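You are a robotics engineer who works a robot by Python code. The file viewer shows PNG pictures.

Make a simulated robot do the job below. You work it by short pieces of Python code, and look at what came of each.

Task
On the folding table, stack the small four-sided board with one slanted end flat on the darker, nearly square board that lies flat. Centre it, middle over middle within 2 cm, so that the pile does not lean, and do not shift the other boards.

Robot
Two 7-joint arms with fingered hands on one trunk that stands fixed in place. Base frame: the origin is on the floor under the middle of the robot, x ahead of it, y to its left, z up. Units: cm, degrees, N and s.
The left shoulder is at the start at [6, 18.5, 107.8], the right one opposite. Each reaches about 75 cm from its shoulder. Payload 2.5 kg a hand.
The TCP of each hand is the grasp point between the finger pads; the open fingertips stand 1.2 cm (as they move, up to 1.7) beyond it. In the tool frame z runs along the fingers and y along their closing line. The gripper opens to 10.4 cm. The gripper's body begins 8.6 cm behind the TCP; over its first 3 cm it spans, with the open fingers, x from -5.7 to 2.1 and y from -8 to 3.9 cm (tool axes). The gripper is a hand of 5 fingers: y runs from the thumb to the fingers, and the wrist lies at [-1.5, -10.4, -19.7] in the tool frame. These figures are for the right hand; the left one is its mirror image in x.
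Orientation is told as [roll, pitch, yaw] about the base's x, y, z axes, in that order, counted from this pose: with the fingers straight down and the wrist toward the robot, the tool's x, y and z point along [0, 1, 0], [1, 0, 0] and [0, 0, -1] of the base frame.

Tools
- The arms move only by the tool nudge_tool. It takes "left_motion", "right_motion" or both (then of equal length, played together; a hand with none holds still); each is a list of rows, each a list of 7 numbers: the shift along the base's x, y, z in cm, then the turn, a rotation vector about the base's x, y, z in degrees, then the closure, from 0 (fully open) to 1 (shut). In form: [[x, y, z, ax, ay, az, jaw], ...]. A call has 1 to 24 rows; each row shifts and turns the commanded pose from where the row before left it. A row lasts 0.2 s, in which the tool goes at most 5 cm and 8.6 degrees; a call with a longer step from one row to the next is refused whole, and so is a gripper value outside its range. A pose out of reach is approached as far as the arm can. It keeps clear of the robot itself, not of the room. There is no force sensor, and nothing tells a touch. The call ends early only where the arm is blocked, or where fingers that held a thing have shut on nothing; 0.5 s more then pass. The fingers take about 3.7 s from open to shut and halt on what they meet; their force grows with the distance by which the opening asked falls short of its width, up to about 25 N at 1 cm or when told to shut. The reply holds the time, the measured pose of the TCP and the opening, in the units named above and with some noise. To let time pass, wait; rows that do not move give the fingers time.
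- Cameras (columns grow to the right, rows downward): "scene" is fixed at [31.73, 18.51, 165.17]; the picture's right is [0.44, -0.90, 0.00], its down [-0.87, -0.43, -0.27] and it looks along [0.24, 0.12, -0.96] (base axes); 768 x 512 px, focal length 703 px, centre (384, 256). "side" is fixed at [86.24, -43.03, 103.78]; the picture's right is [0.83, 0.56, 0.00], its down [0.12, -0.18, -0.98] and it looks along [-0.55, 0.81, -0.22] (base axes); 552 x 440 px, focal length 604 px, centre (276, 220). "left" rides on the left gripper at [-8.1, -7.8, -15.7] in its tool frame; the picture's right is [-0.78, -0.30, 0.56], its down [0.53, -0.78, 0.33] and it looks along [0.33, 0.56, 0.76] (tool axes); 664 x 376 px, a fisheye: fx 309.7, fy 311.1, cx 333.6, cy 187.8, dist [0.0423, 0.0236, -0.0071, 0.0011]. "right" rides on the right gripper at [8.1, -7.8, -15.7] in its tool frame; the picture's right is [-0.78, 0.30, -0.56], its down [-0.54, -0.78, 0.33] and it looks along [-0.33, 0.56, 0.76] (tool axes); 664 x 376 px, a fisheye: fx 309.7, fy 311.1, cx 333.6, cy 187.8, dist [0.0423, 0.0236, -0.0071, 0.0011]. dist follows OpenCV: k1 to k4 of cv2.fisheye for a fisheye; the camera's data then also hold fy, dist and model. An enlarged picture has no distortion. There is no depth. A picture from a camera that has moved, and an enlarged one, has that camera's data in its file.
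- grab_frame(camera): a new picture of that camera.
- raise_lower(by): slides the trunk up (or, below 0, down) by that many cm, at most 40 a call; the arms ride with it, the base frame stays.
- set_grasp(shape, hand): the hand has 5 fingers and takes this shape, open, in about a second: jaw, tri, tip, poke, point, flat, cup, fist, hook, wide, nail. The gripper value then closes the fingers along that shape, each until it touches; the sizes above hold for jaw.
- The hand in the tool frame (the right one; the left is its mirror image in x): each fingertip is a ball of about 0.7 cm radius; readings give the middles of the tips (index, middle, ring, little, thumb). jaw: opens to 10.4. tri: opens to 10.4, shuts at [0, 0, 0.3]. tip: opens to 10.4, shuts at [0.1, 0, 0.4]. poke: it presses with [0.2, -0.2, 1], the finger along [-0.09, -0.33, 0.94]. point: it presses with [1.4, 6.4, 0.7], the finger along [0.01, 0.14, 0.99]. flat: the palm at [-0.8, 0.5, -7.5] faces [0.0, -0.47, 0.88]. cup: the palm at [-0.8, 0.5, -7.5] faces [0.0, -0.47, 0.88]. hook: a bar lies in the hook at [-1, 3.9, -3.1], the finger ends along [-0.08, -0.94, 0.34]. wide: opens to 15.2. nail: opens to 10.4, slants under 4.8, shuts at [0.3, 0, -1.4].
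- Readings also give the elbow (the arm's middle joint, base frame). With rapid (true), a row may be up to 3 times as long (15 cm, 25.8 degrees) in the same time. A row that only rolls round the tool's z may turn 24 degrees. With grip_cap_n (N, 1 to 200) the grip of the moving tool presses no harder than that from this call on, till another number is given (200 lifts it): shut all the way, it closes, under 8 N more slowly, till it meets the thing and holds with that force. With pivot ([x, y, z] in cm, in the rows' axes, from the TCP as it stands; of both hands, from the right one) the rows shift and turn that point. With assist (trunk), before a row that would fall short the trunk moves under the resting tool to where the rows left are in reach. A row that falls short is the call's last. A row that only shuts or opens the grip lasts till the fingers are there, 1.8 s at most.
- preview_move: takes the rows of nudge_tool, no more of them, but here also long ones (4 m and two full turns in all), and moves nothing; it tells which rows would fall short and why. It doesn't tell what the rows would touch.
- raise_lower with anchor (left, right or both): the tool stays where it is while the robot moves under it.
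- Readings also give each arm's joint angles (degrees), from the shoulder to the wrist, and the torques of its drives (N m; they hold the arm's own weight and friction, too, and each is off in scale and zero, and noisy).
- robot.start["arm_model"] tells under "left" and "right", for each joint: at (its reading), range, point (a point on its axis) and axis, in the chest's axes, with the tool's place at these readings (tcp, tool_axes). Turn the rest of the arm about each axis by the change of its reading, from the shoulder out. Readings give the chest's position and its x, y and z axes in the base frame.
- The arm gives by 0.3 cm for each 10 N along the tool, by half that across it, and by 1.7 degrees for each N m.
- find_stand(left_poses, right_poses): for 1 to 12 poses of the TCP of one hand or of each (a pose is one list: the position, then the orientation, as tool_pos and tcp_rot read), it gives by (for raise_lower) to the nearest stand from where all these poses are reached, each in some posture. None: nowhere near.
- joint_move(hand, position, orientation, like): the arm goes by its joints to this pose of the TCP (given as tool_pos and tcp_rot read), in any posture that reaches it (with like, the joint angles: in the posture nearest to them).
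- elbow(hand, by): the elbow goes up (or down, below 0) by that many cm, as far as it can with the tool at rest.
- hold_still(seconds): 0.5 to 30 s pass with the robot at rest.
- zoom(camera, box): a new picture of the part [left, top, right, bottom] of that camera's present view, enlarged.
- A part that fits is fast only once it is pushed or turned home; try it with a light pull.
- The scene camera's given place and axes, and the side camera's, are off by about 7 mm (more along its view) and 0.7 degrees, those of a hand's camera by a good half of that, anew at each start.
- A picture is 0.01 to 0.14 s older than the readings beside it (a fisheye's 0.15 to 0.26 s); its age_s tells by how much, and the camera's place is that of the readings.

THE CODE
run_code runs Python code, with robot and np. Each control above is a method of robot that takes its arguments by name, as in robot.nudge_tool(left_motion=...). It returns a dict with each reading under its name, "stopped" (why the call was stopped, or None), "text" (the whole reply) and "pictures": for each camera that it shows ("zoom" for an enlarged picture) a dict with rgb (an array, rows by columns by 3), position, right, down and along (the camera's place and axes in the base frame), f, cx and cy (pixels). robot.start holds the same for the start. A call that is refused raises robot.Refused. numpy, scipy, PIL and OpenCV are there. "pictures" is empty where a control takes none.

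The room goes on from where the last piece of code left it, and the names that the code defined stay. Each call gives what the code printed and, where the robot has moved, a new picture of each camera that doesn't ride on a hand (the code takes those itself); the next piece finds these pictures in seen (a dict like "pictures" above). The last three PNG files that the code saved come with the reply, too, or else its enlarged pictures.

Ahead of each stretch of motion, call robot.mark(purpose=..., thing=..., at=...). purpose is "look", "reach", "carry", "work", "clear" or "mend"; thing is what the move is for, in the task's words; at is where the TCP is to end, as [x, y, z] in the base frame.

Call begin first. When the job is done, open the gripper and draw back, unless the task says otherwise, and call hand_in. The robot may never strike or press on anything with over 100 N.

Request:
begin()

```text
The code runs in /workdir/runs/start0.
clock: 0.0
left_tool_pos: [32.49, 41.6, 94.35]
left_tcp_rot: [0.0, 0.1, 0.0]
left_gripper_width: 10.36
left_shape: jaw
left_fingertips: [[-0.56, 5.83, 0.37], [1.1, 5.87, 0.43], [2.79, 6.05, 0.01], [4.26, 5.68, -1.92], [-0.07, -5.88, 0.26]]
left_joint angles: [-30.0, 63.9, 65.3, 119.7, 79.4, -91.5, 5.6]
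left_joint torques: [1.22, 6.43, 4.38, 1.44, -0.04, 0.99, 0.0]
left_elbow: [1.95, 43.4, 98.49]
right_tool_pos: [46.55, 3.6, 92.83]
right_tcp_rot: [-0.1, 0.1, 0.1]
right_gripper_width: 10.37
right_shape: jaw
right_fingertips: [[0.55, 5.85, 0.26], [-1.0, 5.8, 0.41], [-2.77, 5.94, 0.04], [-4.26, 5.66, -1.84], [0.06, -5.95, 0.18]]
right_joint angles: [102.8, 14.6, -93.7, 101.2, -115.1, 85.2, -91.6]
right_joint torques: [9.62, 1.16, 4.26, -1.49, -0.78, -0.07, 0.04]
right_elbow: [32.09, -23.54, 113.54]
trunk travel left (down, up): [-63.3, 21.7]
chest position: [0.31, 0.29, 107.69]
chest axes: [[1.0, 0.0004, -0.0029], [-0.0004, 1.0, -0.0021], [0.0029, 0.0021, 1.0]]
at 0 s; pictures: scene, side
```

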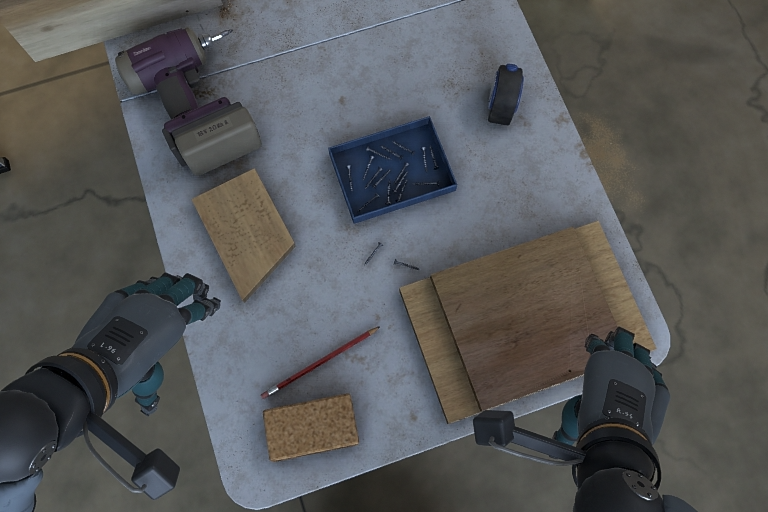

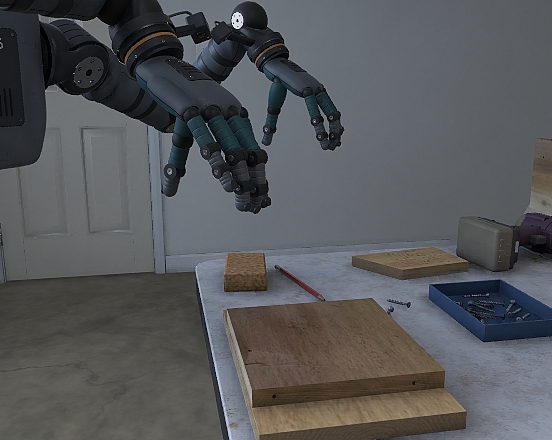

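```python
from PIL import Image
import cv2
print(robot.start.keys())
P=robot.start['pictures']
for k,v in P.items():
    print(k,{a:b for a,b in v.items() if a!='rgb'})
print(robot.start['arm_model'])
z1=robot.zoom(camera='scene',box=[170,150,320,310])
z2=robot.zoom(camera='side',box=[335,215,485,315])
z3=robot.zoom(camera='scene',box=[385,205,675,435])
for z in (z1,z2,z3):
    v=z['pictures']['zoom'];print(v['rgb'].shape,{a:b for a,b in v.items() if a!='rgb'})
```

```text
dict_keys(['stopped', 'text', 'clock', 'left_tool_pos', 'left_tcp_rot', 'left_gripper_width', 'left_shape', 'left_fingertips', 'left_joint angles', 'left_joint torques', 'left_elbow', 'right_tool_pos', 'right_tcp_rot', 'right_gripper_width', 'right_shape', 'right_fingertips', 'right_joint angles', 'right_joint torques', 'right_elbow', 'trunk travel left (down, up)', 'chest position', 'chest axes', 'pictures', 'arm_model'])
scene {'position': array([ 31.73,  18.51, 165.17]), 'right': array([ 0.4415, -0.8973,  0.    ]), 'down': array([-0.8652, -0.4257, -0.2652]), 'along': array([ 0.2379,  0.1171, -0.9642]), 'f': 703.4, 'cx': 384.0, 'cy': 256.0, 'age_s': 0.097}
right {'position': array([ 38.75,  11.7 , 108.62]), 'right': array([ 0.2972, -0.7755,  0.5571]), 'down': array([-0.7767, -0.5357, -0.3313]), 'along': array([ 0.5554, -0.3342, -0.7615]), 'f': 309.7, 'cx': 333.6, 'cy': 187.8, 'fy': 311.1, 'dist': array([ 0.0423,  0.0236, -0.0071,  0.0011]), 'model': 'fisheye', 'age_s': 0.173}
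left {'position': array([ 24.68,  33.64, 110.04]), 'right': array([-0.2971, -0.7763, -0.556 ]), 'down': array([-0.7771,  0.5349, -0.3316]), 'along': array([ 0.5548,  0.3336, -0.7621]), 'f': 309.7, 'cx': 333.6, 'cy': 187.8, 'fy': 311.1, 'dist': array([ 0.0423,  0.0236, -0.0071,  0.0011]), 'model': 'fisheye', 'age_s': 0.188}
side {'position': array([ 86.24, -43.03, 103.78]), 'right': array([0.8289, 0.5593, 0.    ]), 'down': array([ 0.1241, -0.1839, -0.9751]), 'along': array([-0.5454,  0.8083, -0.2219]), 'f': 604.4, 'cx': 276.0, 'cy': 220.0, 'age_s': 0.094}
{'left': {'at': [-30.02, 63.89, 65.29, 119.74, 79.43, -91.49, 5.59], 'range': [[-66.0, 170.0], [-23.0, 147.0], [-147.0, 147.0], [2.0, 144.0], [-164.0, 164.0], [-115.0, 115.0], [-172.0, 172.0]], 'point': [[5.69, 12.25, 0.04], [5.69, 18.27, 0.05], [3.92, 25.55, -3.02], [1.31, 43.34, -9.2], [8.03, 44.48, -4.28], [21.48, 42.75, 6.52], [24.81, 42.77, 2.14]], 'axis': [[0.0, -1.0, -0.0021], [0.8673, 0.001, -0.4978], [0.2191, -0.8988, 0.3797], [0.601, -0.1823, -0.7782], [-0.7761, 0.0997, -0.6227], [-0.0776, -0.995, -0.0626], [-0.6055, -0.0028, 0.7958]], 'slides': [False, False, False, False, False, False, False], 'tcp': [32.02, 41.32, -13.17], 'tool_axes': [[0.0001, 1.0, 0.0036], [1.0, -0.0001, 0.0046], [0.0046, 0.0036, -1.0]]}, 'right': {'at': [102.77, 14.63, -93.7, 101.18, -115.09, 85.23, -91.57], 'range': [[-66.0, 170.0], [-23.0, 147.0], [-147.0, 147.0], [2.0, 144.0], [-164.0, 164.0], [-115.0, 115.0], [-172.0, 172.0]], 'point': [[5.69, -12.71, -0.01], [5.69, -18.73, -0.03], [13.33, -20.78, 1.72], [31.67, -23.63, 5.8], [34.21, -15.62, 5.84], [35.47, 1.66, 5.04], [38.8, 1.67, 0.67]], 'axis': [[0.0, -1.0, -0.0021], [0.2238, 0.002, -0.9746], [0.943, -0.253, 0.2161], [-0.2075, 0.0603, 0.9764], [0.0722, 0.9963, -0.0462], [-0.7956,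 0.0296, -0.6051], [0.6055, 0.0026, -0.7959]], 'slides': [False, False, False, False, False, False, False], 'tcp': [46.0, 3.22, -14.63], 'tool_axes': [[0.0001, 1.0, 0.0034], [1.0, -0.0001, 0.0046], [0.0046, 0.0034, -1.0]]}}
(512, 768, 3) {'position': array([ 31.73,  18.51, 165.17]), 'right': array([ 0.4415, -0.8973,  0.    ]), 'down': array([-0.8652, -0.4257, -0.2652]), 'along': array([ 0.2379,  0.1171, -0.9642]), 'f': 2250.7, 'cx': 828.8, 'cy': 339.2, 'age_s': 0.097}
(440, 552, 3) {'position': array([ 86.24, -43.03, 103.78]), 'right': array([0.8289, 0.5593, 0.    ]), 'down': array([ 0.1241, -0.1839, -0.9751]), 'along': array([-0.5454,  0.8083, -0.2219]), 'f': 2224.4, 'cx': -217.1, 'cy': 54.4, 'age_s': 0.094}
(512, 768, 3) {'position': array([ 31.73,  18.51, 165.17]), 'right': array([ 0.4415, -0.8973,  0.    ]), 'down': array([-0.8652, -0.4257, -0.2652]), 'along': array([ 0.2379,  0.1171, -0.9642]), 'f': 1565.7, 'cx': 59.0, 'cy': 113.5, 'age_s': 0.097}
at 0 s; pictures: 002_zoom.png, 003_zoom.png, 004_zoom.png
```

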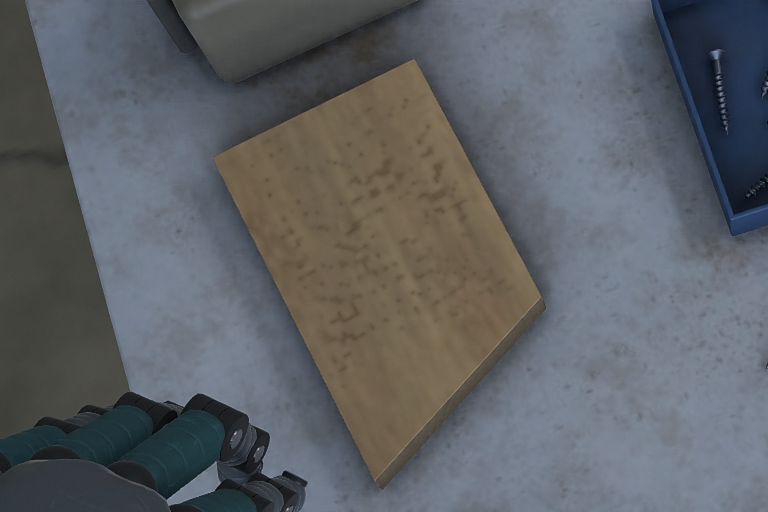

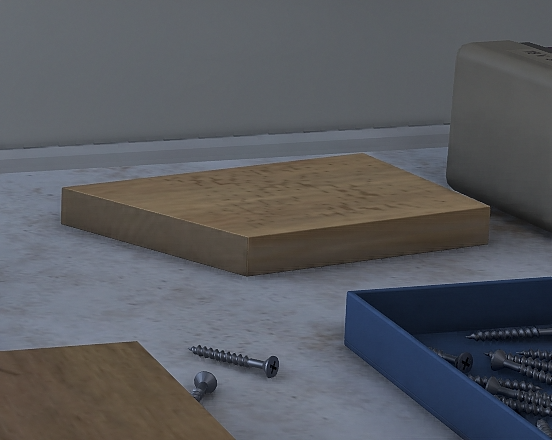

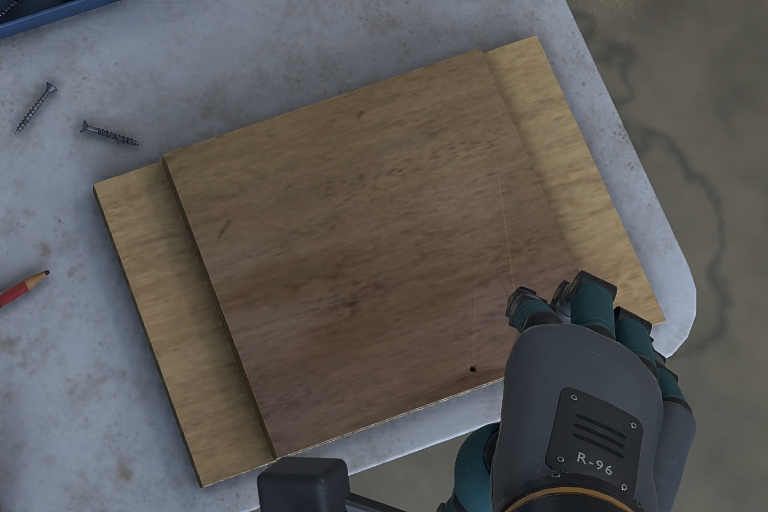

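```python
z4=robot.zoom(camera='side',box=[205,280,485,440])
Image.fromarray(z4['pictures']['zoom']['rgb']).resize((1104,880),Image.LANCZOS).save('a.png')
Image.fromarray(P['left']['rgb']).resize((1328,752),Image.LANCZOS).save('b.png')
Image.fromarray(P['right']['rgb']).resize((1328,752),Image.LANCZOS).save('c.png')
v=z4['pictures']['zoom'];print(v['rgb'].shape,{a:b for a,b in v.items() if a!='rgb'})
```

```text
(440, 552, 3) {'position': array([ 86.24, -43.03, 103.78]), 'right': array([0.8289, 0.5593, 0.    ]), 'down': array([ 0.1241, -0.1839, -0.9751]), 'along': array([-0.5454,  0.8083, -0.2219]), 'f': 1191.6, 'cx': 140.0, 'cy': 6.3, 'age_s': 0.094}
at 0 s; pictures: a.png, b.png, c.png
```

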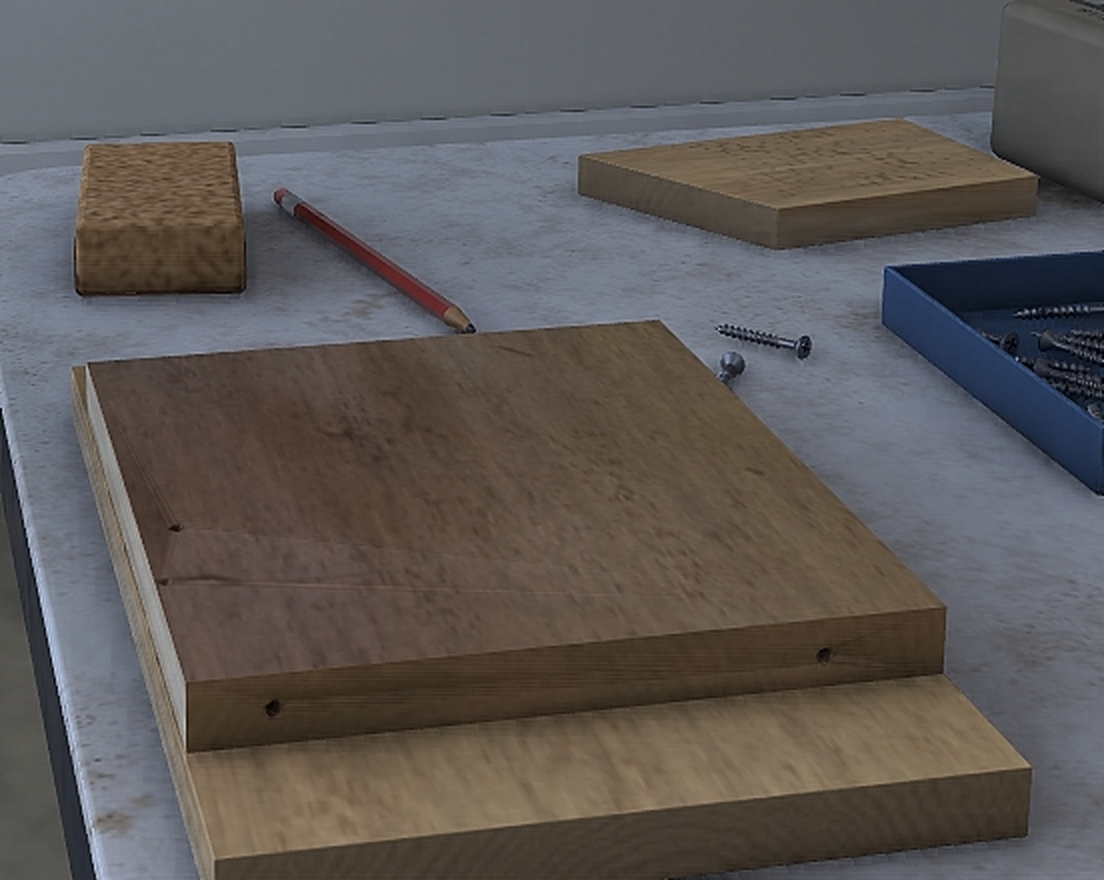

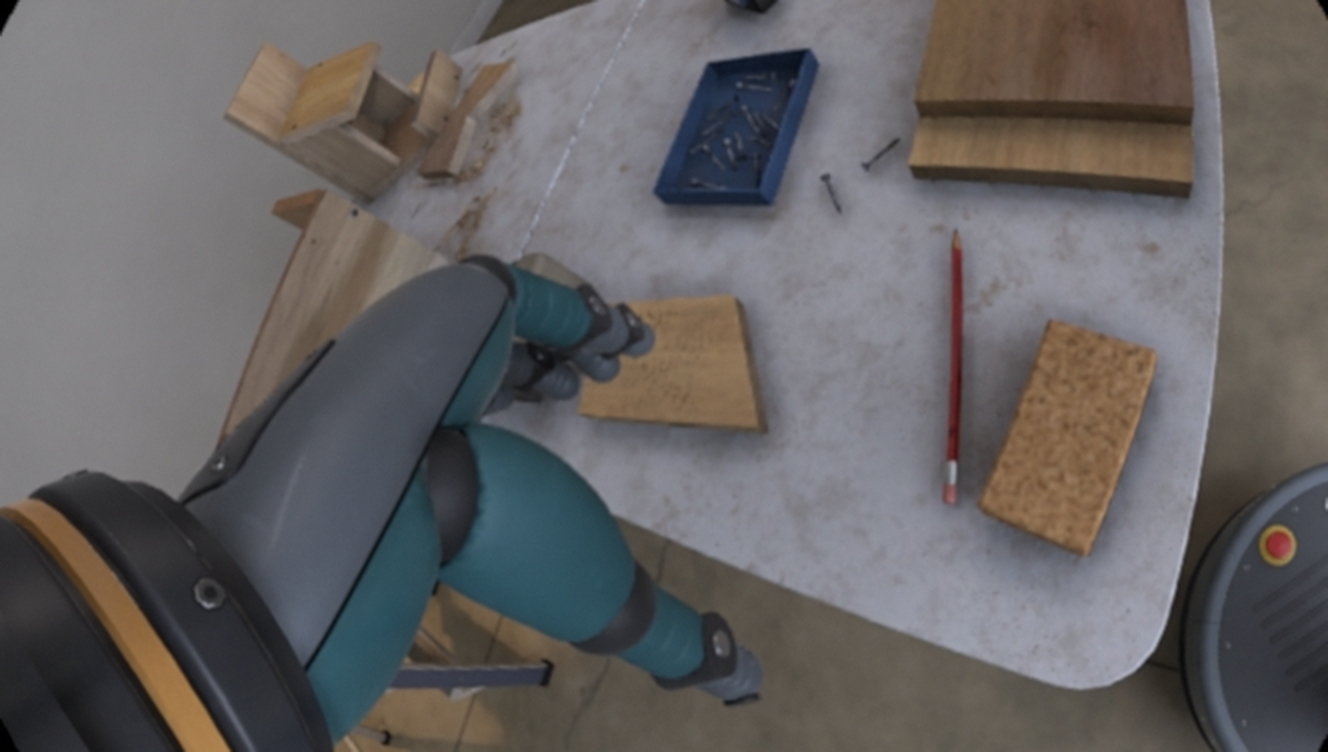

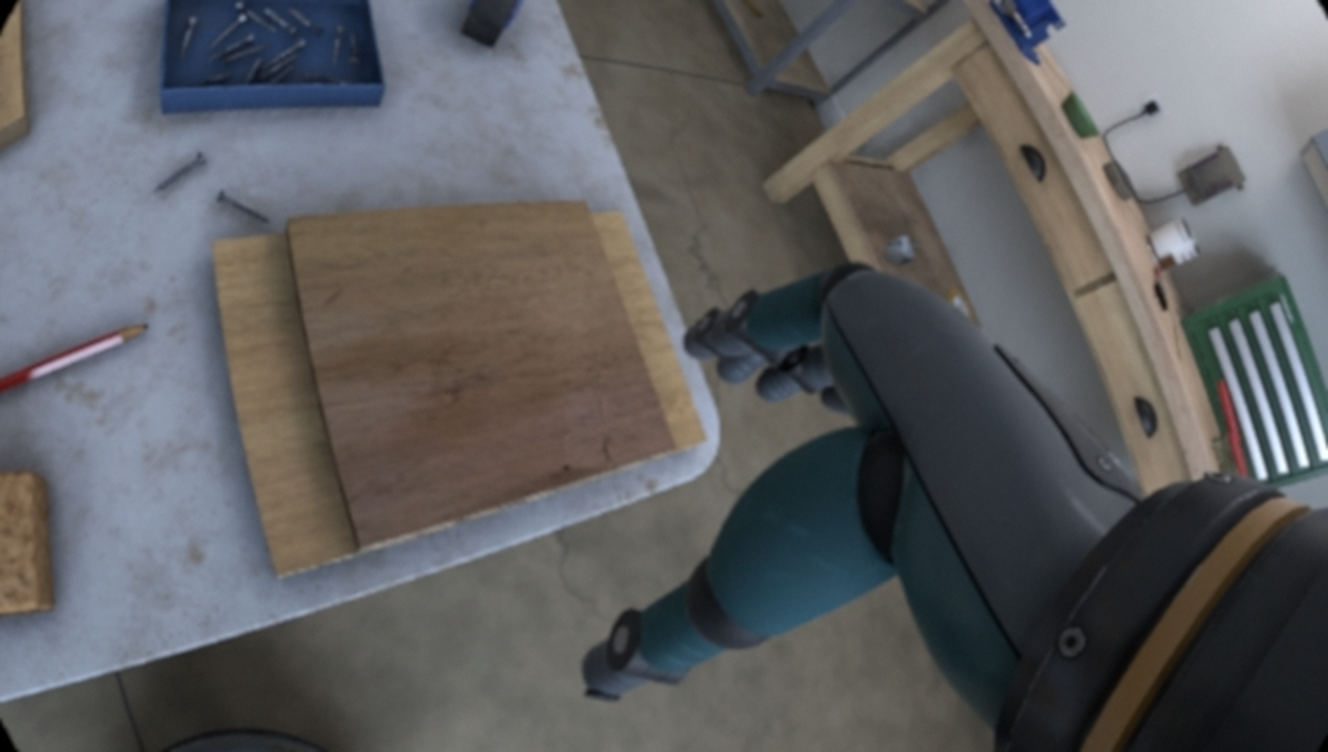

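```python
z5=robot.zoom(camera='left',box=[270,130,410,230])
z6=robot.zoom(camera='right',box=[95,85,375,300])
z7=robot.zoom(camera='left',box=[440,0,620,110])
for z in (z5,z6,z7):
    v=z['pictures']['zoom'];print(v['rgb'].shape,{a:b for a,b in v.items() if a!='rgb'})
```

```text
(664, 664, 3) {'position': array([ 24.68,  33.64, 110.04]), 'right': array([-0.2971, -0.7763, -0.556 ]), 'down': array([-0.7771,  0.5349, -0.3316]), 'along': array([ 0.5548,  0.3336, -0.7621]), 'f': 1431.8, 'cx': 300.5, 'cy': 369.3, 'age_s': 0.188}
(664, 664, 3) {'position': array([ 38.75,  11.7 , 108.62]), 'right': array([ 0.2972, -0.7755,  0.5571]), 'down': array([-0.7767, -0.5357, -0.3313]), 'along': array([ 0.5554, -0.3342, -0.7615]), 'f': 597.8, 'cx': 580.2, 'cy': 319.5, 'age_s': 0.173}
(664, 664, 3) {'position': array([ 24.68,  33.64, 110.04]), 'right': array([-0.2971, -0.7763, -0.556 ]), 'down': array([-0.7771,  0.5349, -0.3316]), 'along': array([ 0.5548,  0.3336, -0.7621]), 'f': 630.5, 'cx': -228.6, 'cy': 706.4, 'age_s': 0.188}
at 0 s; pictures: 006_zoom.png, 007_zoom.png, 008_zoom.png
```

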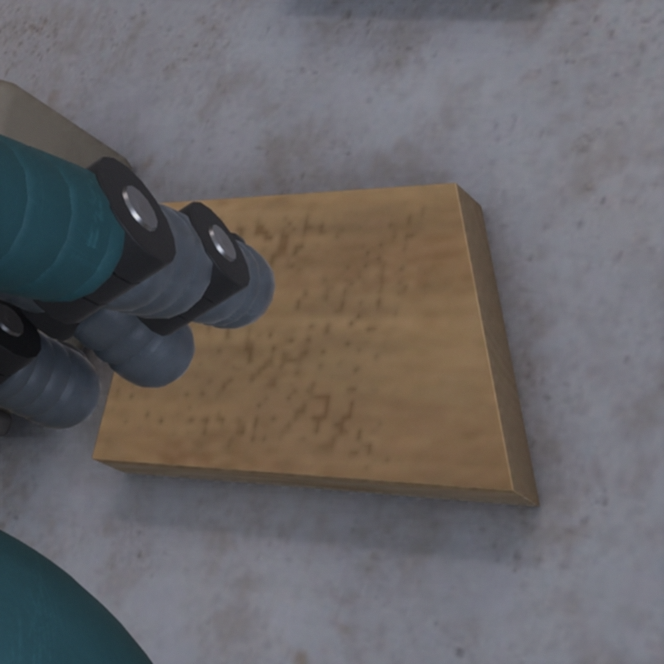

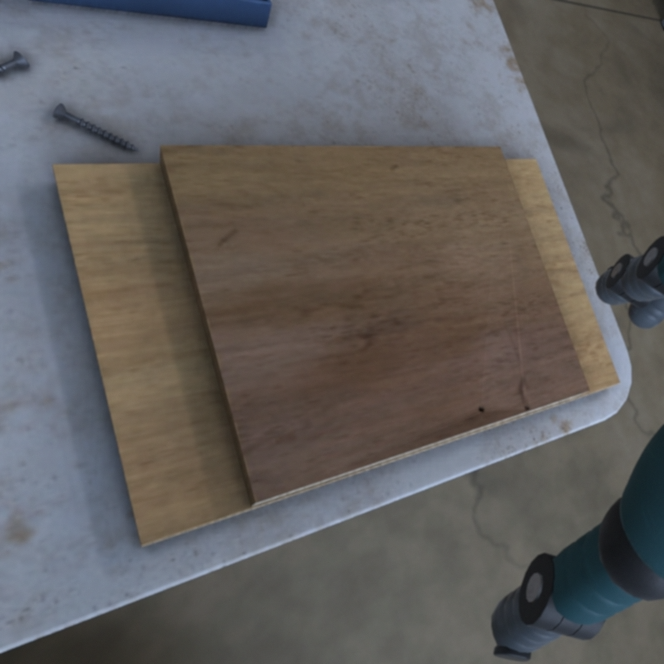

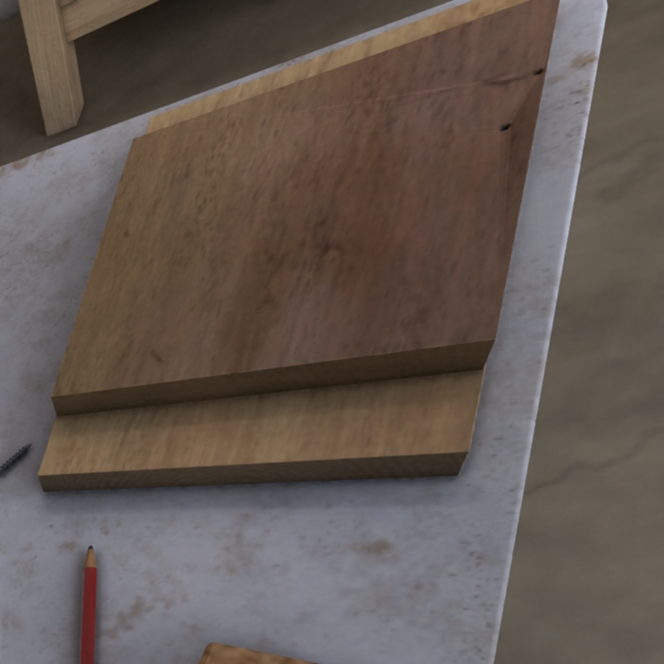

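```python
from scipy.spatial.transform import Rotation as R
from scipy.optimize import least_squares
np.set_printoptions(precision=2,suppress=True)
Z=lambda z:z['pictures']['zoom']
def ray(c,uv):
    d=c['along']+c['right']*(uv[0]-c['cx'])/c['f']+c['down']*(uv[1]-c['cy'])/c['f']
    return np.array(c['position']),d/np.linalg.norm(d)
def tri(obs):
    A=np.zeros((3,3));b=np.zeros(3)
    for c,uv in obs:
        o,d=ray(c,uv);M=np.eye(3)-np.outer(d,d);A+=M;b+=M@o
    p=np.linalg.solve(A,b)
    return p,[np.linalg.norm(np.cross(p-ray(c,uv)[0],ray(c,uv)[1])) for c,uv in obs]
def onz(c,uv,z):
    o,d=ray(c,uv);return o+d*(z-o[2])/d[2]
cams={1:('scene',Z(z1)),2:('side',Z(z2)),3:('scene',Z(z3)),4:('side',Z(z4)),5:('left',Z(z5)),6:('right',Z(z6)),7:('left',Z(z7))}
obs={'A':[(1,(376,481)),(2,(62,187)),(5,(512,490))],
'B':[(1,(541,296)),(2,(248,237)),(5,(457,183))],
'C':[(1,(415,59)),(2,(490,206))],
'D':[(1,(214,157)),(2,(365,152)),(5,(93,458))],
'Ab':[(1,(382,489)),(2,(61,224)),(5,(539,506))],
'Bb':[(1,(546,308)),(2,(248,276)),(5,(483,209))],
'E':[(3,(165,155)),(4,(329.5,160)),(6,(161,146)),(7,(52,397))],
'F':[(3,(482,49)),(4,(473,303)),(6,(500,147)),(7,(134,138))],
'G':[(4,(93.5,341)),(6,(590,389))],
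'H':[(3,(277,457)),(4,(44,181)),(6,(255,502)),(7,(494,339))],
'I':[(3,(94,184)),(6,(53,164)),(7,(39,475))],
'J':[(3,(538,36)),(4,(515.5,383)),(6,(537,159))],
'K':[(3,(665,320)),(4,(107.5,430)),(6,(619,382))],
'L':[(3,(202,485)),(4,(36,183.5)),(6,(142,544)),(7,(468,452))],
'hole':[(3,(472,369)),(4,(87.5,263.5)),(6,(481,409)),(7,(505,127))],
'pen':[(3,(49,271)),(4,(237.5,166)),(7,(91,545))],
}
X0={}
for k,o in obs.items():
    p,e=tri([(cams[i][1],uv) for i,uv in o]);X0[k]=p;print(k,p,np.array(e))
names=list(obs);cn=['scene','side','left','right']
def proj(c,p,d=np.zeros(6)):
    Rm=R.from_rotvec(np.radians(d[3:])).as_matrix()
    q=p-(c['position']+d[:3])
    x,y,z=q@(Rm@c['right']),q@(Rm@c['down']),q@(Rm@c['along'])
    return np.array([c['cx']+c['f']*x/z,c['cy']+c['f']*y/z])
def res(x):
    D=x[:24].reshape(4,6);X=x[24:].reshape(-1,3);r=[]
    for j,k in enumerate(names):
        for i,uv in obs[k]:
            r+=list((proj(cams[i][1],X[j],D[cn.index(cams[i][0])])-uv)/1.0)
    for j in range(4):
        s=0.45 if j<2 else 0.25
        r+=list(D[j]/s)
    # level planes
    for grp in (['A','B','C','D'],['E','F','G','H','hole'],['I','J','K','L'],['Ab','Bb']):
        zz=np.array([X[names.index(g)][2] for g in grp]);r+=list((zz-zz.mean())/0.03)
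    return np.array(r)
s=least_squares(res,np.r_[np.zeros(24),np.array([X0[k] for k in names]).ravel()])
Dc=dict(zip(cn,s.x[:24].reshape(4,6)));X=dict(zip(names,s.x[24:].reshape(-1,3)))
print(s.cost,Dc)
for k in X:print(k,X[k])
for a,b in ['AB','BC','CD','DA','EF','FG','GH','HE']:print(a,b,np.linalg.norm(X[a]-X[b]),np.degrees(np.arctan2(*(X[b]-X[a])[[1,0]])))
```

```text
A [41.7  43.87 75.58] [1.44 0.96 0.53]
B [51.6  41.44 75.58] [1.41 0.98 0.5 ]
C [58.49 51.49 75.19] [1.25 1.25]
D [51.01 56.84 75.61] [1.53 1.1  0.5 ]
Ab [41.69 43.92 73.82] [1.44 0.94 0.55]
Bb [51.61 41.49 73.81] [1.44 1.04 0.46]
E [55.34 22.86 77.3 ] [1.43 0.84 0.51 0.39]
F [69.41  8.77 77.4 ] [1.41 0.85 0.44 0.36]
G [57.38 -4.28 77.53] [0.19 0.19]
H [42.48 10.02 77.3 ] [1.35 0.75 0.59 0.3 ]
I [51.78 25.7  76.26] [1.01 0.83 0.65]
J [72.38  5.72 75.58] [1.36 0.95 0.57]
K [59.43 -7.06 75.54] [1.23 0.76 0.7 ]
L [39.44 12.95 75.45] [1.35 0.76 0.64 0.29]
hole [51.64  2.21 77.41] [1.33 0.69 0.61 0.31]
pen [46.63 26.32 74.16] [1.36 0.94 0.52]
16.41920691618646 {'scene': array([ 0.54,  0.07,  0.43,  0.11, -0.7 , -0.15]), 'side': array([-0.03,  0.04, -0.14, -0.14,  0.39,  0.27]), 'left': array([-0.02, -0.27, -0.22, -0.13, -0.13,  0.17]), 'right': array([-0.13,  0.24,  0.13,  0.21,  0.09, -0.26])}
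A [42.14 43.65 75.67]
B [52.05 41.24 75.66]
C [59.09 51.17 75.66]
D [51.42 56.68 75.67]
Ab [42.14 43.68 73.93]
Bb [52.05 41.28 73.91]
E [55.65 22.83 77.41]
F [69.84  8.68 77.42]
G [57.04 -4.19 77.42]
H [42.78  9.98 77.42]
I [52.69 25.88 75.64]
J [72.88  5.7  75.65]
K [59.93 -7.19 75.62]
L [39.73 12.92 75.63]
hole [52.01  2.12 77.42]
pen [47.12 26.08 74.28]
A B 10.20503672300878 -13.677160573683066
B C 12.17034787502829 54.681909783285256
C D 9.445143929517783 144.28296613123752
D A 15.999665717565364 -125.46419799997305
E F 20.038954141838257 -44.90126162378028
F G 18.156909533538382 -134.8390096961387
G H 20.108485389087367 135.1664386442797
H E 18.180730380817394 44.94181962485904
at 0 s; pictures: none, as the robot has not moved
```

```python
R0=np.array([[0,1,0],[1,0,0],[0,0,-1]],float).T
def Rtool(rpy): return R.from_euler('xyz',rpy,degrees=True).as_matrix()@R0
def rpy_of(M): return R.from_matrix(M@R0.T).as_euler('xyz',degrees=True)
def centroid(Q):
    x,y=Q[:,0],Q[:,1];x1,y1=np.roll(x,-1),np.roll(y,-1);c=x*y1-x1*y
    return np.array([((x+x1)*c).sum(),((y+y1)*c).sum()])/(3*c.sum())
Q=np.array([X[k] for k in 'ABCD']);cS=centroid(Q);cD=np.mean([X[k] for k in 'EFGH'],0)
print(cS,cD)
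def ori(yaw,tilt):
    # tilt about the closing line; >0 brings wrist toward -tool x
    return R.from_euler('z',yaw,degrees=True).as_matrix()@R.from_euler('x',tilt,degrees=True).as_matrix()@R0
p0=np.array(robot.start['left_tool_pos']);M0=Rtool(robot.start['left_tcp_rot'])
for tilt in (0,5,10,15,20):
    M=ori(-35.4,tilt);g=np.r_[cS,75.4]
    w=g+M@np.array([1.5,-10.4,-19.7])
    print('tilt',tilt,rpy_of(M),'wrist',w,np.linalg.norm(w-[6,18.5,107.8]))
    pl=np.r_[cD[:2],79.0]
    r=robot.find_stand(left_poses=[list(g)+list(rpy_of(M)),list(g+[0,0,9])+list(rpy_of(M)),list(pl)+list(rpy_of(M))])
    print(r['text'])
    rv=np.degrees(R.from_matrix(M@M0.T).as_rotvec())
    r=robot.preview_move(left_motion=[list(g+[0,0,8]-p0)+list(rv)+[0],[0,0,-8,0,0,0,0]])
    print(r['text'])
```

```text
[50.97 48.27] [56.32  9.33 77.42]
tilt 0 [  0.    0.  -35.4] wrist [43.36 55.52 95.1 ] 54.109867524874446
by: None
left hand would fall short: row 2 (row 2: the arm is stretched; short by 6.0 cm and 0.0 degrees; the last pose is in reach with the trunk moved by -10.0 cm; with assist the robot looks for a place from which the rows are in reach)
left fingertips at the last pose, as now bent (base frame): [[55.3, 44.4, 75.1], [56.4, 45.8, 75.0], [57.4, 47.1, 75.4], [58.1, 48.5, 77.3], [46.1, 51.7, 75.2]]
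tilt 5 [  5.    0.  -35.4] wrist [42.37 54.12 95.16] 52.44894119691809
by: None
every row is in reach
left fingertips at the last pose, as now bent (base frame): [[55.3, 44.5, 75.0], [56.4, 45.8, 75.1], [57.4, 47.1, 75.6], [58.0, 48.3, 77.7], [46.1, 51.7, 75.2]]
tilt 10 [ 10.    0.  -35.4] wrist [41.37 52.71 95.06] 50.83127535884639
by: -10.0
every row is in reach
left fingertips at the last pose, as now bent (base frame): [[55.3, 44.5, 75.0], [56.4, 45.8, 75.2], [57.4, 47.1, 75.9], [57.8, 48.2, 78.0], [46.1, 51.7, 75.2]]
tilt 15 [ 15.    0.  -35.4] wrist [40.38 51.32 94.82] 49.274036315591374
by: -10.0
every row is in reach
left fingertips at the last pose, as now bent (base frame): [[55.4, 44.5, 75.0], [56.4, 45.8, 75.3], [57.4, 47.0, 76.1], [57.7, 48.0, 78.3], [46.2, 51.8, 75.2]]
tilt 20 [ 20.    0.  -35.4] wrist [39.41 49.95 94.42] 47.795545131244424
by: -10.0
every row is in reach
left fingertips at the last pose, as now bent (base frame): [[55.4, 44.5, 74.9], [56.4, 45.8, 75.4], [57.3, 47.0, 76.4], [57.5, 47.7, 78.7], [46.2, 51.8, 75.2]]
at 0 s; pictures: scene, side
```

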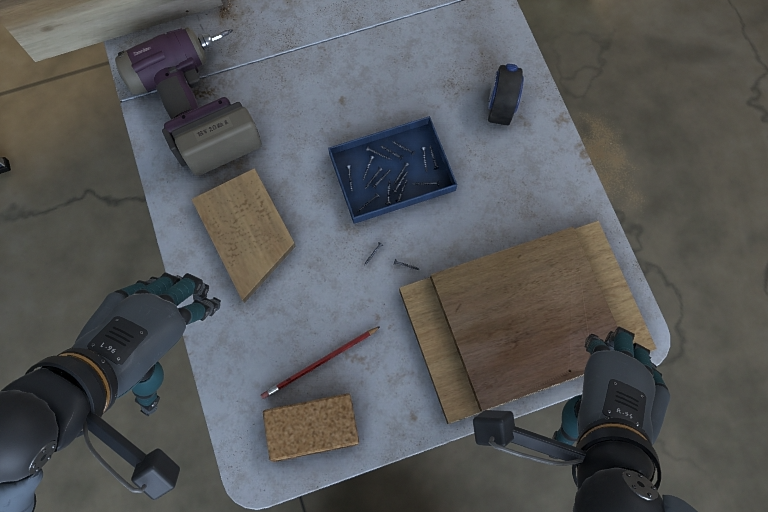

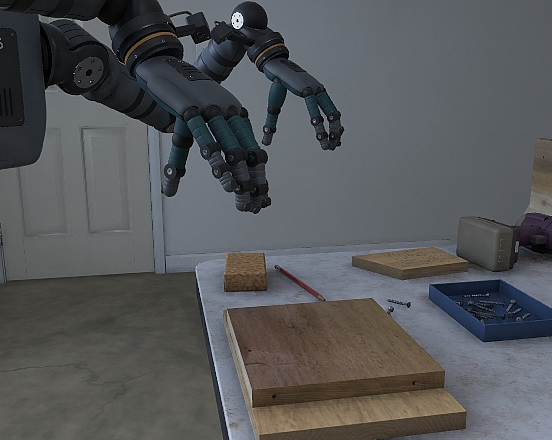

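```python
am=robot.start['arm_model']
def fk(side,q):
    m=am[side];T=np.eye(4);pts=[]
    for i in range(7):
        a=np.array(m['axis'][i]);p=np.array(m['point'][i]);pts.append(T[:3,:3]@p+T[:3,3])
        Rm=R.from_rotvec(a/np.linalg.norm(a)*np.radians(q[i]-m['at'][i])).as_matrix()
        J=np.eye(4);J[:3,:3]=Rm;J[:3,3]=p-Rm@p;T=T@J
    return T[:3,:3]@m['tcp']+T[:3,3],T[:3,:3]@np.array(m['tool_axes']).T,np.array(pts)
q=np.array(am['left']['at'])
for e in (2,10,20,25,30,35,40,45,50,60):
    q[3]=e;_,_,pts=fk('left',q);print(e,np.linalg.norm(pts[5]-pts[1]))
for dz in (0,-5,-8,-10,-12):
    print(dz,[round(np.linalg.norm(np.r_[cS,75.4]+ori(-35.4,t)@np.array([1.43,-10.5,-19.7])-[6,18.55,107.7+dz]),1) for t in (0,2,3,4,5,7)])
# neighbours
for n,uv,z in [('battery corner',(232,83),74.5),('battery 2',(418,0),74.5),('tray corner',(733,234),74)]:
    print(n,onz(Z(z1),uv,z)-onz(Z(z1),(214,157),75.66)+X['D'])
```

```text
2 52.567606005557934
10 52.65449458373088
20 52.40272607367024
25 52.12717041391646
30 51.75247154949383
35 51.27934457739485
40 50.708692517972416
45 50.04160465052099
50 49.27935451078184
60 47.47536851805425
0 [np.float64(54.0), np.float64(53.3), np.float64(53.0), np.float64(52.6), np.float64(52.3), np.float64(51.7)]
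-5 [np.float64(53.0), np.float64(52.3), np.float64(52.0), np.float64(51.7), np.float64(51.3), np.float64(50.7)]
-8 [np.float64(52.7), np.float64(52.0), np.float64(51.7), np.float64(51.3), np.float64(51.0), np.float64(50.3)]
-10 [np.float64(52.5), np.float64(51.9), np.float64(51.5), np.float64(51.2), np.float64(50.8), np.float64(50.2)]
-12 [np.float64(52.5), np.float64(51.8), np.float64(51.5), np.float64(51.1), np.float64(50.8), np.float64(50.1)]
battery corner [54.92 58.19 74.51]
battery 2 [61.86 52.87 74.51]
tray corner [58.49 35.8  74.01]
at 0 s; pictures: none, as the robot has not moved
```

```python
u=np.array([np.cos(np.radians(54.6)),np.sin(np.radians(54.6)),0])
def mk(p0,M0,pts,Ms,js):
    rows=[]
    for p,M,j in zip(pts,Ms,js):
        rows.append([float(a) for a in list(p-p0)+list(np.degrees(R.from_matrix(M@M0.T).as_rotvec()))+[j]]);p0,M0=p,M
    return rows
def slerp(Ma,Mb,s): return R.from_rotvec(R.from_matrix(Mb@Ma.T).as_rotvec()*s).as_matrix()@Ma
sm=lambda n:(1-np.cos(np.pi*np.arange(1,n+1)/n))/2
def line(p0,M0,p1,M1,j0,j1,n):
    S=sm(n);return mk(p0,M0,[p0+(p1-p0)*s for s in S],[slerp(M0,M1,s) for s in S],[j0+(j1-j0)*s for s in S])
for tilt,sh in ((5,-0.6),(4,-0.6),(3,-0.6),(5,0.3),(5,0.7)):
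    g=np.r_[cS,75.25]+sh*u;Mg=ori(-35.4,tilt);Mp=ori(-45,tilt);pl=np.r_[cD[:2],78.8]
    rows=mk(p0,M0,[g+[0,0,6],g,g+[0,0,9],pl+[0,0,5],pl,pl+[-2,2,12]],[Mg,Mg,Mg,Mp,Mp,Mp],[0]*6)
    rr=[[-3.5,-18.5,0,0,0,0,0]]+[[0]*7]*5
    print(tilt,sh,robot.preview_move(left_motion=rows,right_motion=rr)['text'].split('\n')[0])
```

```text
5 -0.6 every row is in reach
4 -0.6 every row is in reach
3 -0.6 every row is in reach
5 0.3 left hand would fall short: row 3, 4, 5, 6 (row 3: joint 4 at its end (1 is at the shoulder); short by 6.8 cm and 0.0 degrees; another posture of the arm reaches the last pose; with assist the robot looks for a place from which the rows are in reach)
5 0.7 left hand would fall short: row 2 (row 2: the arm is stretched; short by 1.6 cm and 0.0 degrees; another posture of the arm reaches the last pose; with assist the robot looks for a place from which the rows are in reach)
at 0 s; pictures: scene, side
```

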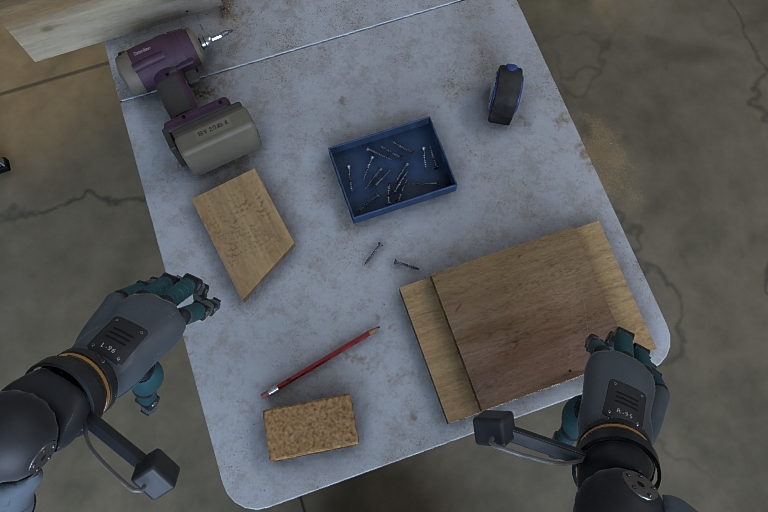

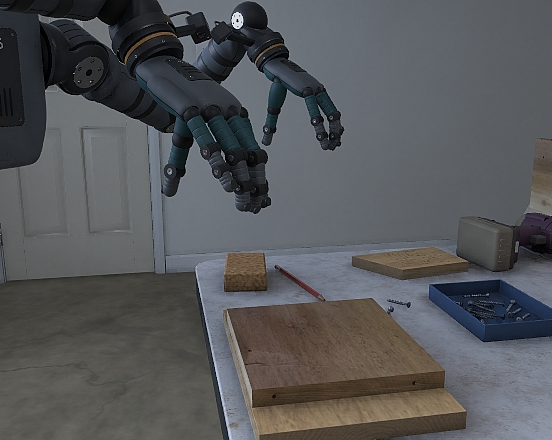

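```python
g=np.r_[cS,75.3]-0.6*u;Mg=ori(-35.4,4)
robot.mark(purpose='reach',thing='small four-sided board with one slanted end',at=[float(a) for a in g])
r=robot.set_grasp(shape='wide',hand='left');print(r['left_fingertips'],r['left_gripper_width'])
r=robot.raise_lower(by=-7);print(r['text'])
pL=np.array(r['left_tool_pos']);ML=Rtool(r['left_tcp_rot'])
pR=np.array(r['right_tool_pos']);MR=Rtool(r['right_tcp_rot'])
hov=g+[0,0,5]
L=line(pL,ML,hov,Mg,0,0.2,9);Rr=line(pR,MR,pR+[-4,-19,3],MR,0,0,9)
pv=robot.preview_move(left_motion=L+[[0,0,-5,0,0,0,.2]],right_motion=Rr+[[0]*7])['text'];print(pv)
if pv.startswith('every row'):
    r=robot.nudge_tool(left_motion=L,right_motion=Rr);print(r['text']);print(hov)
    f=robot.grab_frame(camera='left');Image.fromarray(f['pictures']['left']['rgb']).resize((1328,752),Image.LANCZOS).save('b.png')
```

```text
[[-0.64, 8.17, -1.36], [1.06, 8.09, -1.2], [2.77, 7.88, -1.32], [4.52, 7.49, -3.5], [-0.02, -8.36, -1.42]] 14.94
clock: 2.3
left_tool_pos: [32.54, 41.73, 87.34]
left_tcp_rot: [-0.1, 0.1, 0.0]
left_gripper_width: 15.14
left_shape: wide
left_fingertips: [[-0.58, 8.32, -1.36], [1.09, 8.28, -1.36], [2.8, 8.41, -1.72], [4.49, 7.71, -3.57], [0.04, -8.32, -1.49]]
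left_joint angles: [-30.2, 64.0, 65.5, 119.7, 79.6, -91.5, 5.7]
left_joint torques: [0.91, 5.99, 4.07, 1.47, -0.17, 1.13, -0.09]
left_elbow: [1.58, 43.65, 91.57]
right_tool_pos: [46.51, 3.45, 86.01]
right_tcp_rot: [-0.2, 0.1, 0.1]
right_gripper_width: 10.37
right_shape: jaw
right_fingertips: [[0.55, 5.85, 0.26], [-1.0, 5.8, 0.41], [-2.77, 5.94, 0.04], [-4.26, 5.66, -1.84], [0.06, -5.95, 0.18]]
right_joint angles: [103.1, 14.6, -93.7, 101.1, -114.8, 85.2, -91.7]
right_joint torques: [8.94, 1.23, 4.28, -1.2, -0.83, -0.05, 0.04]
right_elbow: [32.12, -23.3, 106.25]
trunk travel left (down, up): [-56.3, 28.7]
chest position: [0.35, 0.25, 100.73]
chest axes: [[1.0, 0.0, -0.0027], [0.0, 1.0, -0.002], [0.0027, 0.002, 1.0]]
left hand would fall short: row 10 (row 10: joint 1, 5 at its end (1 is at the shoulder); short by 4.1 cm and 0.0 degrees; another posture of the arm reaches the last pose; with assist the robot looks for a place from which the rows are in reach)
left fingertips at the last pose, as now bent (base frame): [[56.9, 42.3, 76.7], [57.9, 43.7, 76.7], [58.9, 45.0, 77.2], [59.3, 46.7, 79.2], [43.6, 52.5, 76.8]]
right fingertips at the last pose, as now bent (base frame): [[48.2, -14.9, 88.6], [48.3, -16.6, 88.5], [48.3, -18.3, 88.9], [48.1, -19.8, 90.8], [36.5, -15.5, 88.7]]
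at 2 s; pictures: scene, side
```

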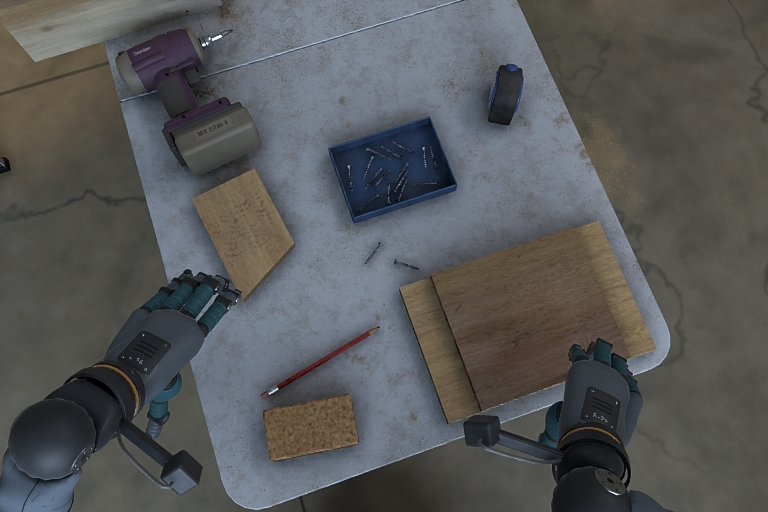

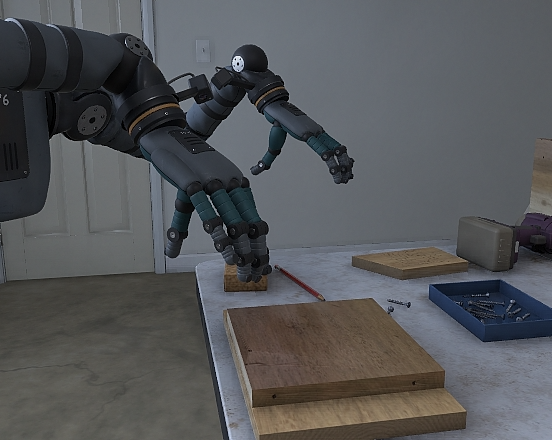

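```python
ch=np.array(r['chest position']);CA=np.array(r['chest axes']).T
def ik(side,p,M,q0,w=0.002,dz=0):
    lo,hi=np.array(am[side]['range']).T
    def f(q):
        t,A,_=fk(side,q)
        return np.r_[CA@t+ch+[0,0,dz]-p,20*R.from_matrix(CA@A@M.T).as_rotvec(),w*(q-q0)]
    s=least_squares(f,np.clip(q0,lo+.01,hi-.01),bounds=(lo,hi));return s.x,np.linalg.norm(s.fun[:6])
q=np.array(r['left_joint angles'])
for s_ in sm(9):
    q,e=ik('left',pL+(hov-pL)*s_,slerp(ML,Mg,s_),q);print(q,round(e,2),fk('left',q)[2][3]+ch)
q,e=ik('left',g,Mg,q);print(q,e)
for tilt in (3,4,5,6,7,8):
  for hz,bk in ((5,0),(4,1),(3,0)):
    Mt=ori(-35.4,tilt);h=g+[0,0,hz]-bk*u
    L=line(pL,ML,h,Mt,0,0.2,9)+line(h,Mt,g,Mt,.2,.2,4)
    print(tilt,hz,bk,robot.preview_move(left_motion=L,right_motion=Rr+[[0]*7]*4)['text'].split('\n')[0][:150],'|',robot.preview_move(left_motion=L)['text'].split('\n')[0][:150])
```

```text
[-30.17  65.22  63.73 117.39  79.87 -89.62   3.96] 0.0 [ 1.96 43.81 92.01]
[-29.99  67.72  60.09 113.12  81.03 -85.56  -0.17] 0.0 [ 2.61 44.18 92.85]
[-29.7   72.35  54.2  106.01  84.19 -79.07  -6.94] 0.0 [ 3.78 44.76 94.49]
[-30.38  79.94  46.43  96.26  91.52 -70.09 -16.53] 0.0 [ 5.57 45.37 97.31]
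[-37.39  91.16  40.95  84.3  106.33 -59.48 -30.35] 0.0 [  8.36  45.49 101.41]
[-51.18 101.84  43.28  70.88 124.05 -54.57 -47.31] 0.0 [ 12.31  44.66 104.04]
[-63.55 109.92  48.37  57.25 136.78 -56.37 -61.26] 0.0 [ 16.12  43.39 104.4 ]
[-66.   118.39  38.15  45.78 154.78 -58.26 -73.82] 0.0 [ 19.39  41.68 105.1 ]
[-66.   121.83  30.96  42.46 164.   -58.73 -78.65] 0.15 [ 20.54  40.91 105.46]
[-66.   118.73  27.69  53.13 164.   -46.24 -80.18] 1.555068555285923
3 5 0 left hand would fall short: row 10, 11, 12 (row 10: joint 1, 5 at its end (1 is at the shoulder); short by 0.8 cm and 0.0 degrees; another posture of  | left hand would fall short: row 10, 11, 12 (row 10: joint 1, 5 at its end (1 is at the shoulder); short by 0.8 cm and 0.0 degrees; another posture of 
3 4 1 left hand would fall short: row 11, 12, 13 (row 11: joint 1, 5 at its end (1 is at the shoulder); short by 1.4 cm and 0.0 degrees; another posture of  | left hand would fall short: row 11, 12, 13 (row 11: joint 1, 5 at its end (1 is at the shoulder); short by 1.4 cm and 0.0 degrees; another posture of 
3 3 0 left hand would fall short: row 9, 11, 12 (row 9: joint 1, 5 at its end (1 is at the shoulder); short by 0.8 cm and 1.0 degrees; another posture of th | left hand would fall short: row 9, 11, 12 (row 9: joint 1, 5 at its end (1 is at the shoulder); short by 0.8 cm and 1.0 degrees; another posture of th
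4 5 0 left hand would fall short: row 11, 12 (row 11: joint 1, 5 at its end (1 is at the shoulder); short by 1.9 cm and 0.0 degrees; another posture of the  | left hand would fall short: row 11, 12 (row 11: joint 1, 5 at its end (1 is at the shoulder); short by 1.9 cm and 0.0 degrees; another posture of the 
4 4 1 left hand would fall short: row 11, 12, 13 (row 11: joint 1, 5 at its end (1 is at the shoulder); short by 0.9 cm and 0.0 degrees; another posture of  | left hand would fall short: row 11, 12, 13 (row 11: joint 1, 5 at its end (1 is at the shoulder); short by 0.9 cm and 0.0 degrees; another posture of 
4 3 0 left hand would fall short: row 9, 11, 12 (row 9: joint 1, 5 at its end (1 is at the shoulder); short by 0.6 cm and 1.0 degrees; another posture of th | left hand would fall short: row 9, 11, 12 (row 9: joint 1, 5 at its end (1 is at the shoulder); short by 0.6 cm and 1.0 degrees; another posture of th
5 5 0 left hand would fall short: row 11, 12 (row 11: joint 1, 5 at its end (1 is at the shoulder); short by 1.0 cm and 0.0 degrees; another posture of the  | left hand would fall short: row 11, 12 (row 11: joint 1, 5 at its end (1 is at the shoulder); short by 1.0 cm and 0.0 degrees; another posture of the 
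5 4 1 left hand would fall short: row 11, 12, 13 (row 11: joint 1, 5 at its end (1 is at the shoulder); short by 0.5 cm and 0.0 degrees; another posture of  | left hand would fall short: row 11, 12, 13 (row 11: joint 1, 5 at its end (1 is at the shoulder); short by 0.5 cm and 0.0 degrees; another posture of 
5 3 0 left hand would fall short: row 11, 12 (row 11: joint 1, 5 at its end (1 is at the shoulder); short by 1.2 cm and 0.0 degrees; another posture of the  | left hand would fall short: row 11, 12 (row 11: joint 1, 5 at its end (1 is at the shoulder); short by 1.2 cm and 0.0 degrees; another posture of the 
6 5 0 left hand would fall short: row 11, 12 (row 11: joint 1, 5 at its end (1 is at the shoulder); short by 0.5 cm and 0.0 degrees; another posture of the  | left hand would fall short: row 11, 12 (row 11: joint 1, 5 at its end (1 is at the shoulder); short by 0.5 cm and 0.0 degrees; another posture of the 
6 4 1 left hand would fall short: row 12, 13 (row 12: joint 1, 5 at its end (1 is at the shoulder); short by 1.4 cm and 0.0 degrees; another posture of the  | left hand would fall short: row 12, 13 (row 12: joint 1, 5 at its end (1 is at the shoulder); short by 1.4 cm and 0.0 degrees; another posture of the 
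6 3 0 left hand would fall short: row 11, 12 (row 11: joint 1, 5 at its end (1 is at the shoulder); short by 1.2 cm and 0.0 degrees; another posture of the  | left hand would fall short: row 11, 12 (row 11: joint 1, 5 at its end (1 is at the shoulder); short by 1.2 cm and 0.0 degrees; another posture of the 
7 5 0 left hand would fall short: row 12 (row 12: joint 1, 5 at its end (1 is at the shoulder); short by 1.5 cm and 0.0 degrees; another posture of the arm  | left hand would fall short: row 12 (row 12: joint 1, 5 at its end (1 is at the shoulder); short by 1.5 cm and 0.0 degrees; another posture of the arm 
7 4 1 left hand would fall short: row 12, 13 (row 12: joint 1, 5 at its end (1 is at the shoulder); short by 0.9 cm and 0.0 degrees; another posture of the  | left hand would fall short: row 12, 13 (row 12: joint 1, 5 at its end (1 is at the shoulder); short by 0.9 cm and 0.0 degrees; another posture of the 
7 3 0 left hand would fall short: row 11, 12 (row 11: joint 1, 5 at its end (1 is at the shoulder); short by 0.6 cm and 0.0 degrees; another posture of the  | left hand would fall short: row 11, 12 (row 11: joint 1, 5 at its end (1 is at the shoulder); short by 0.6 cm and 0.0 degrees; another posture of the 
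8 5 0 left hand would fall short: row 12 (row 12: joint 1, 5 at its end (1 is at the shoulder); short by 0.8 cm and 0.0 degrees; another posture of the arm  | left hand would fall short: row 12 (row 12: joint 1, 5 at its end (1 is at the shoulder); short by 0.8 cm and 0.0 degrees; another posture of the arm 
8 4 1 left hand would fall short: row 12, 13 (row 12: joint 1, 5 at its end (1 is at the shoulder); short by 0.5 cm and 0.0 degrees; another posture of the  | left hand would fall short: row 12, 13 (row 12: joint 1, 5 at its end (1 is at the shoulder); short by 0.5 cm and 0.0 degrees; another posture of the 
8 3 0 left hand would fall short: row 12 (row 12: joint 1, 5 at its end (1 is at the shoulder); short by 1.1 cm and 0.0 degrees; another posture of the arm  | left hand would fall short: row 12 (row 12: joint 1, 5 at its end (1 is at the shoulder); short by 1.1 cm and 0.0 degrees; another posture of the arm
at 2 s; pictures: scene, side
```

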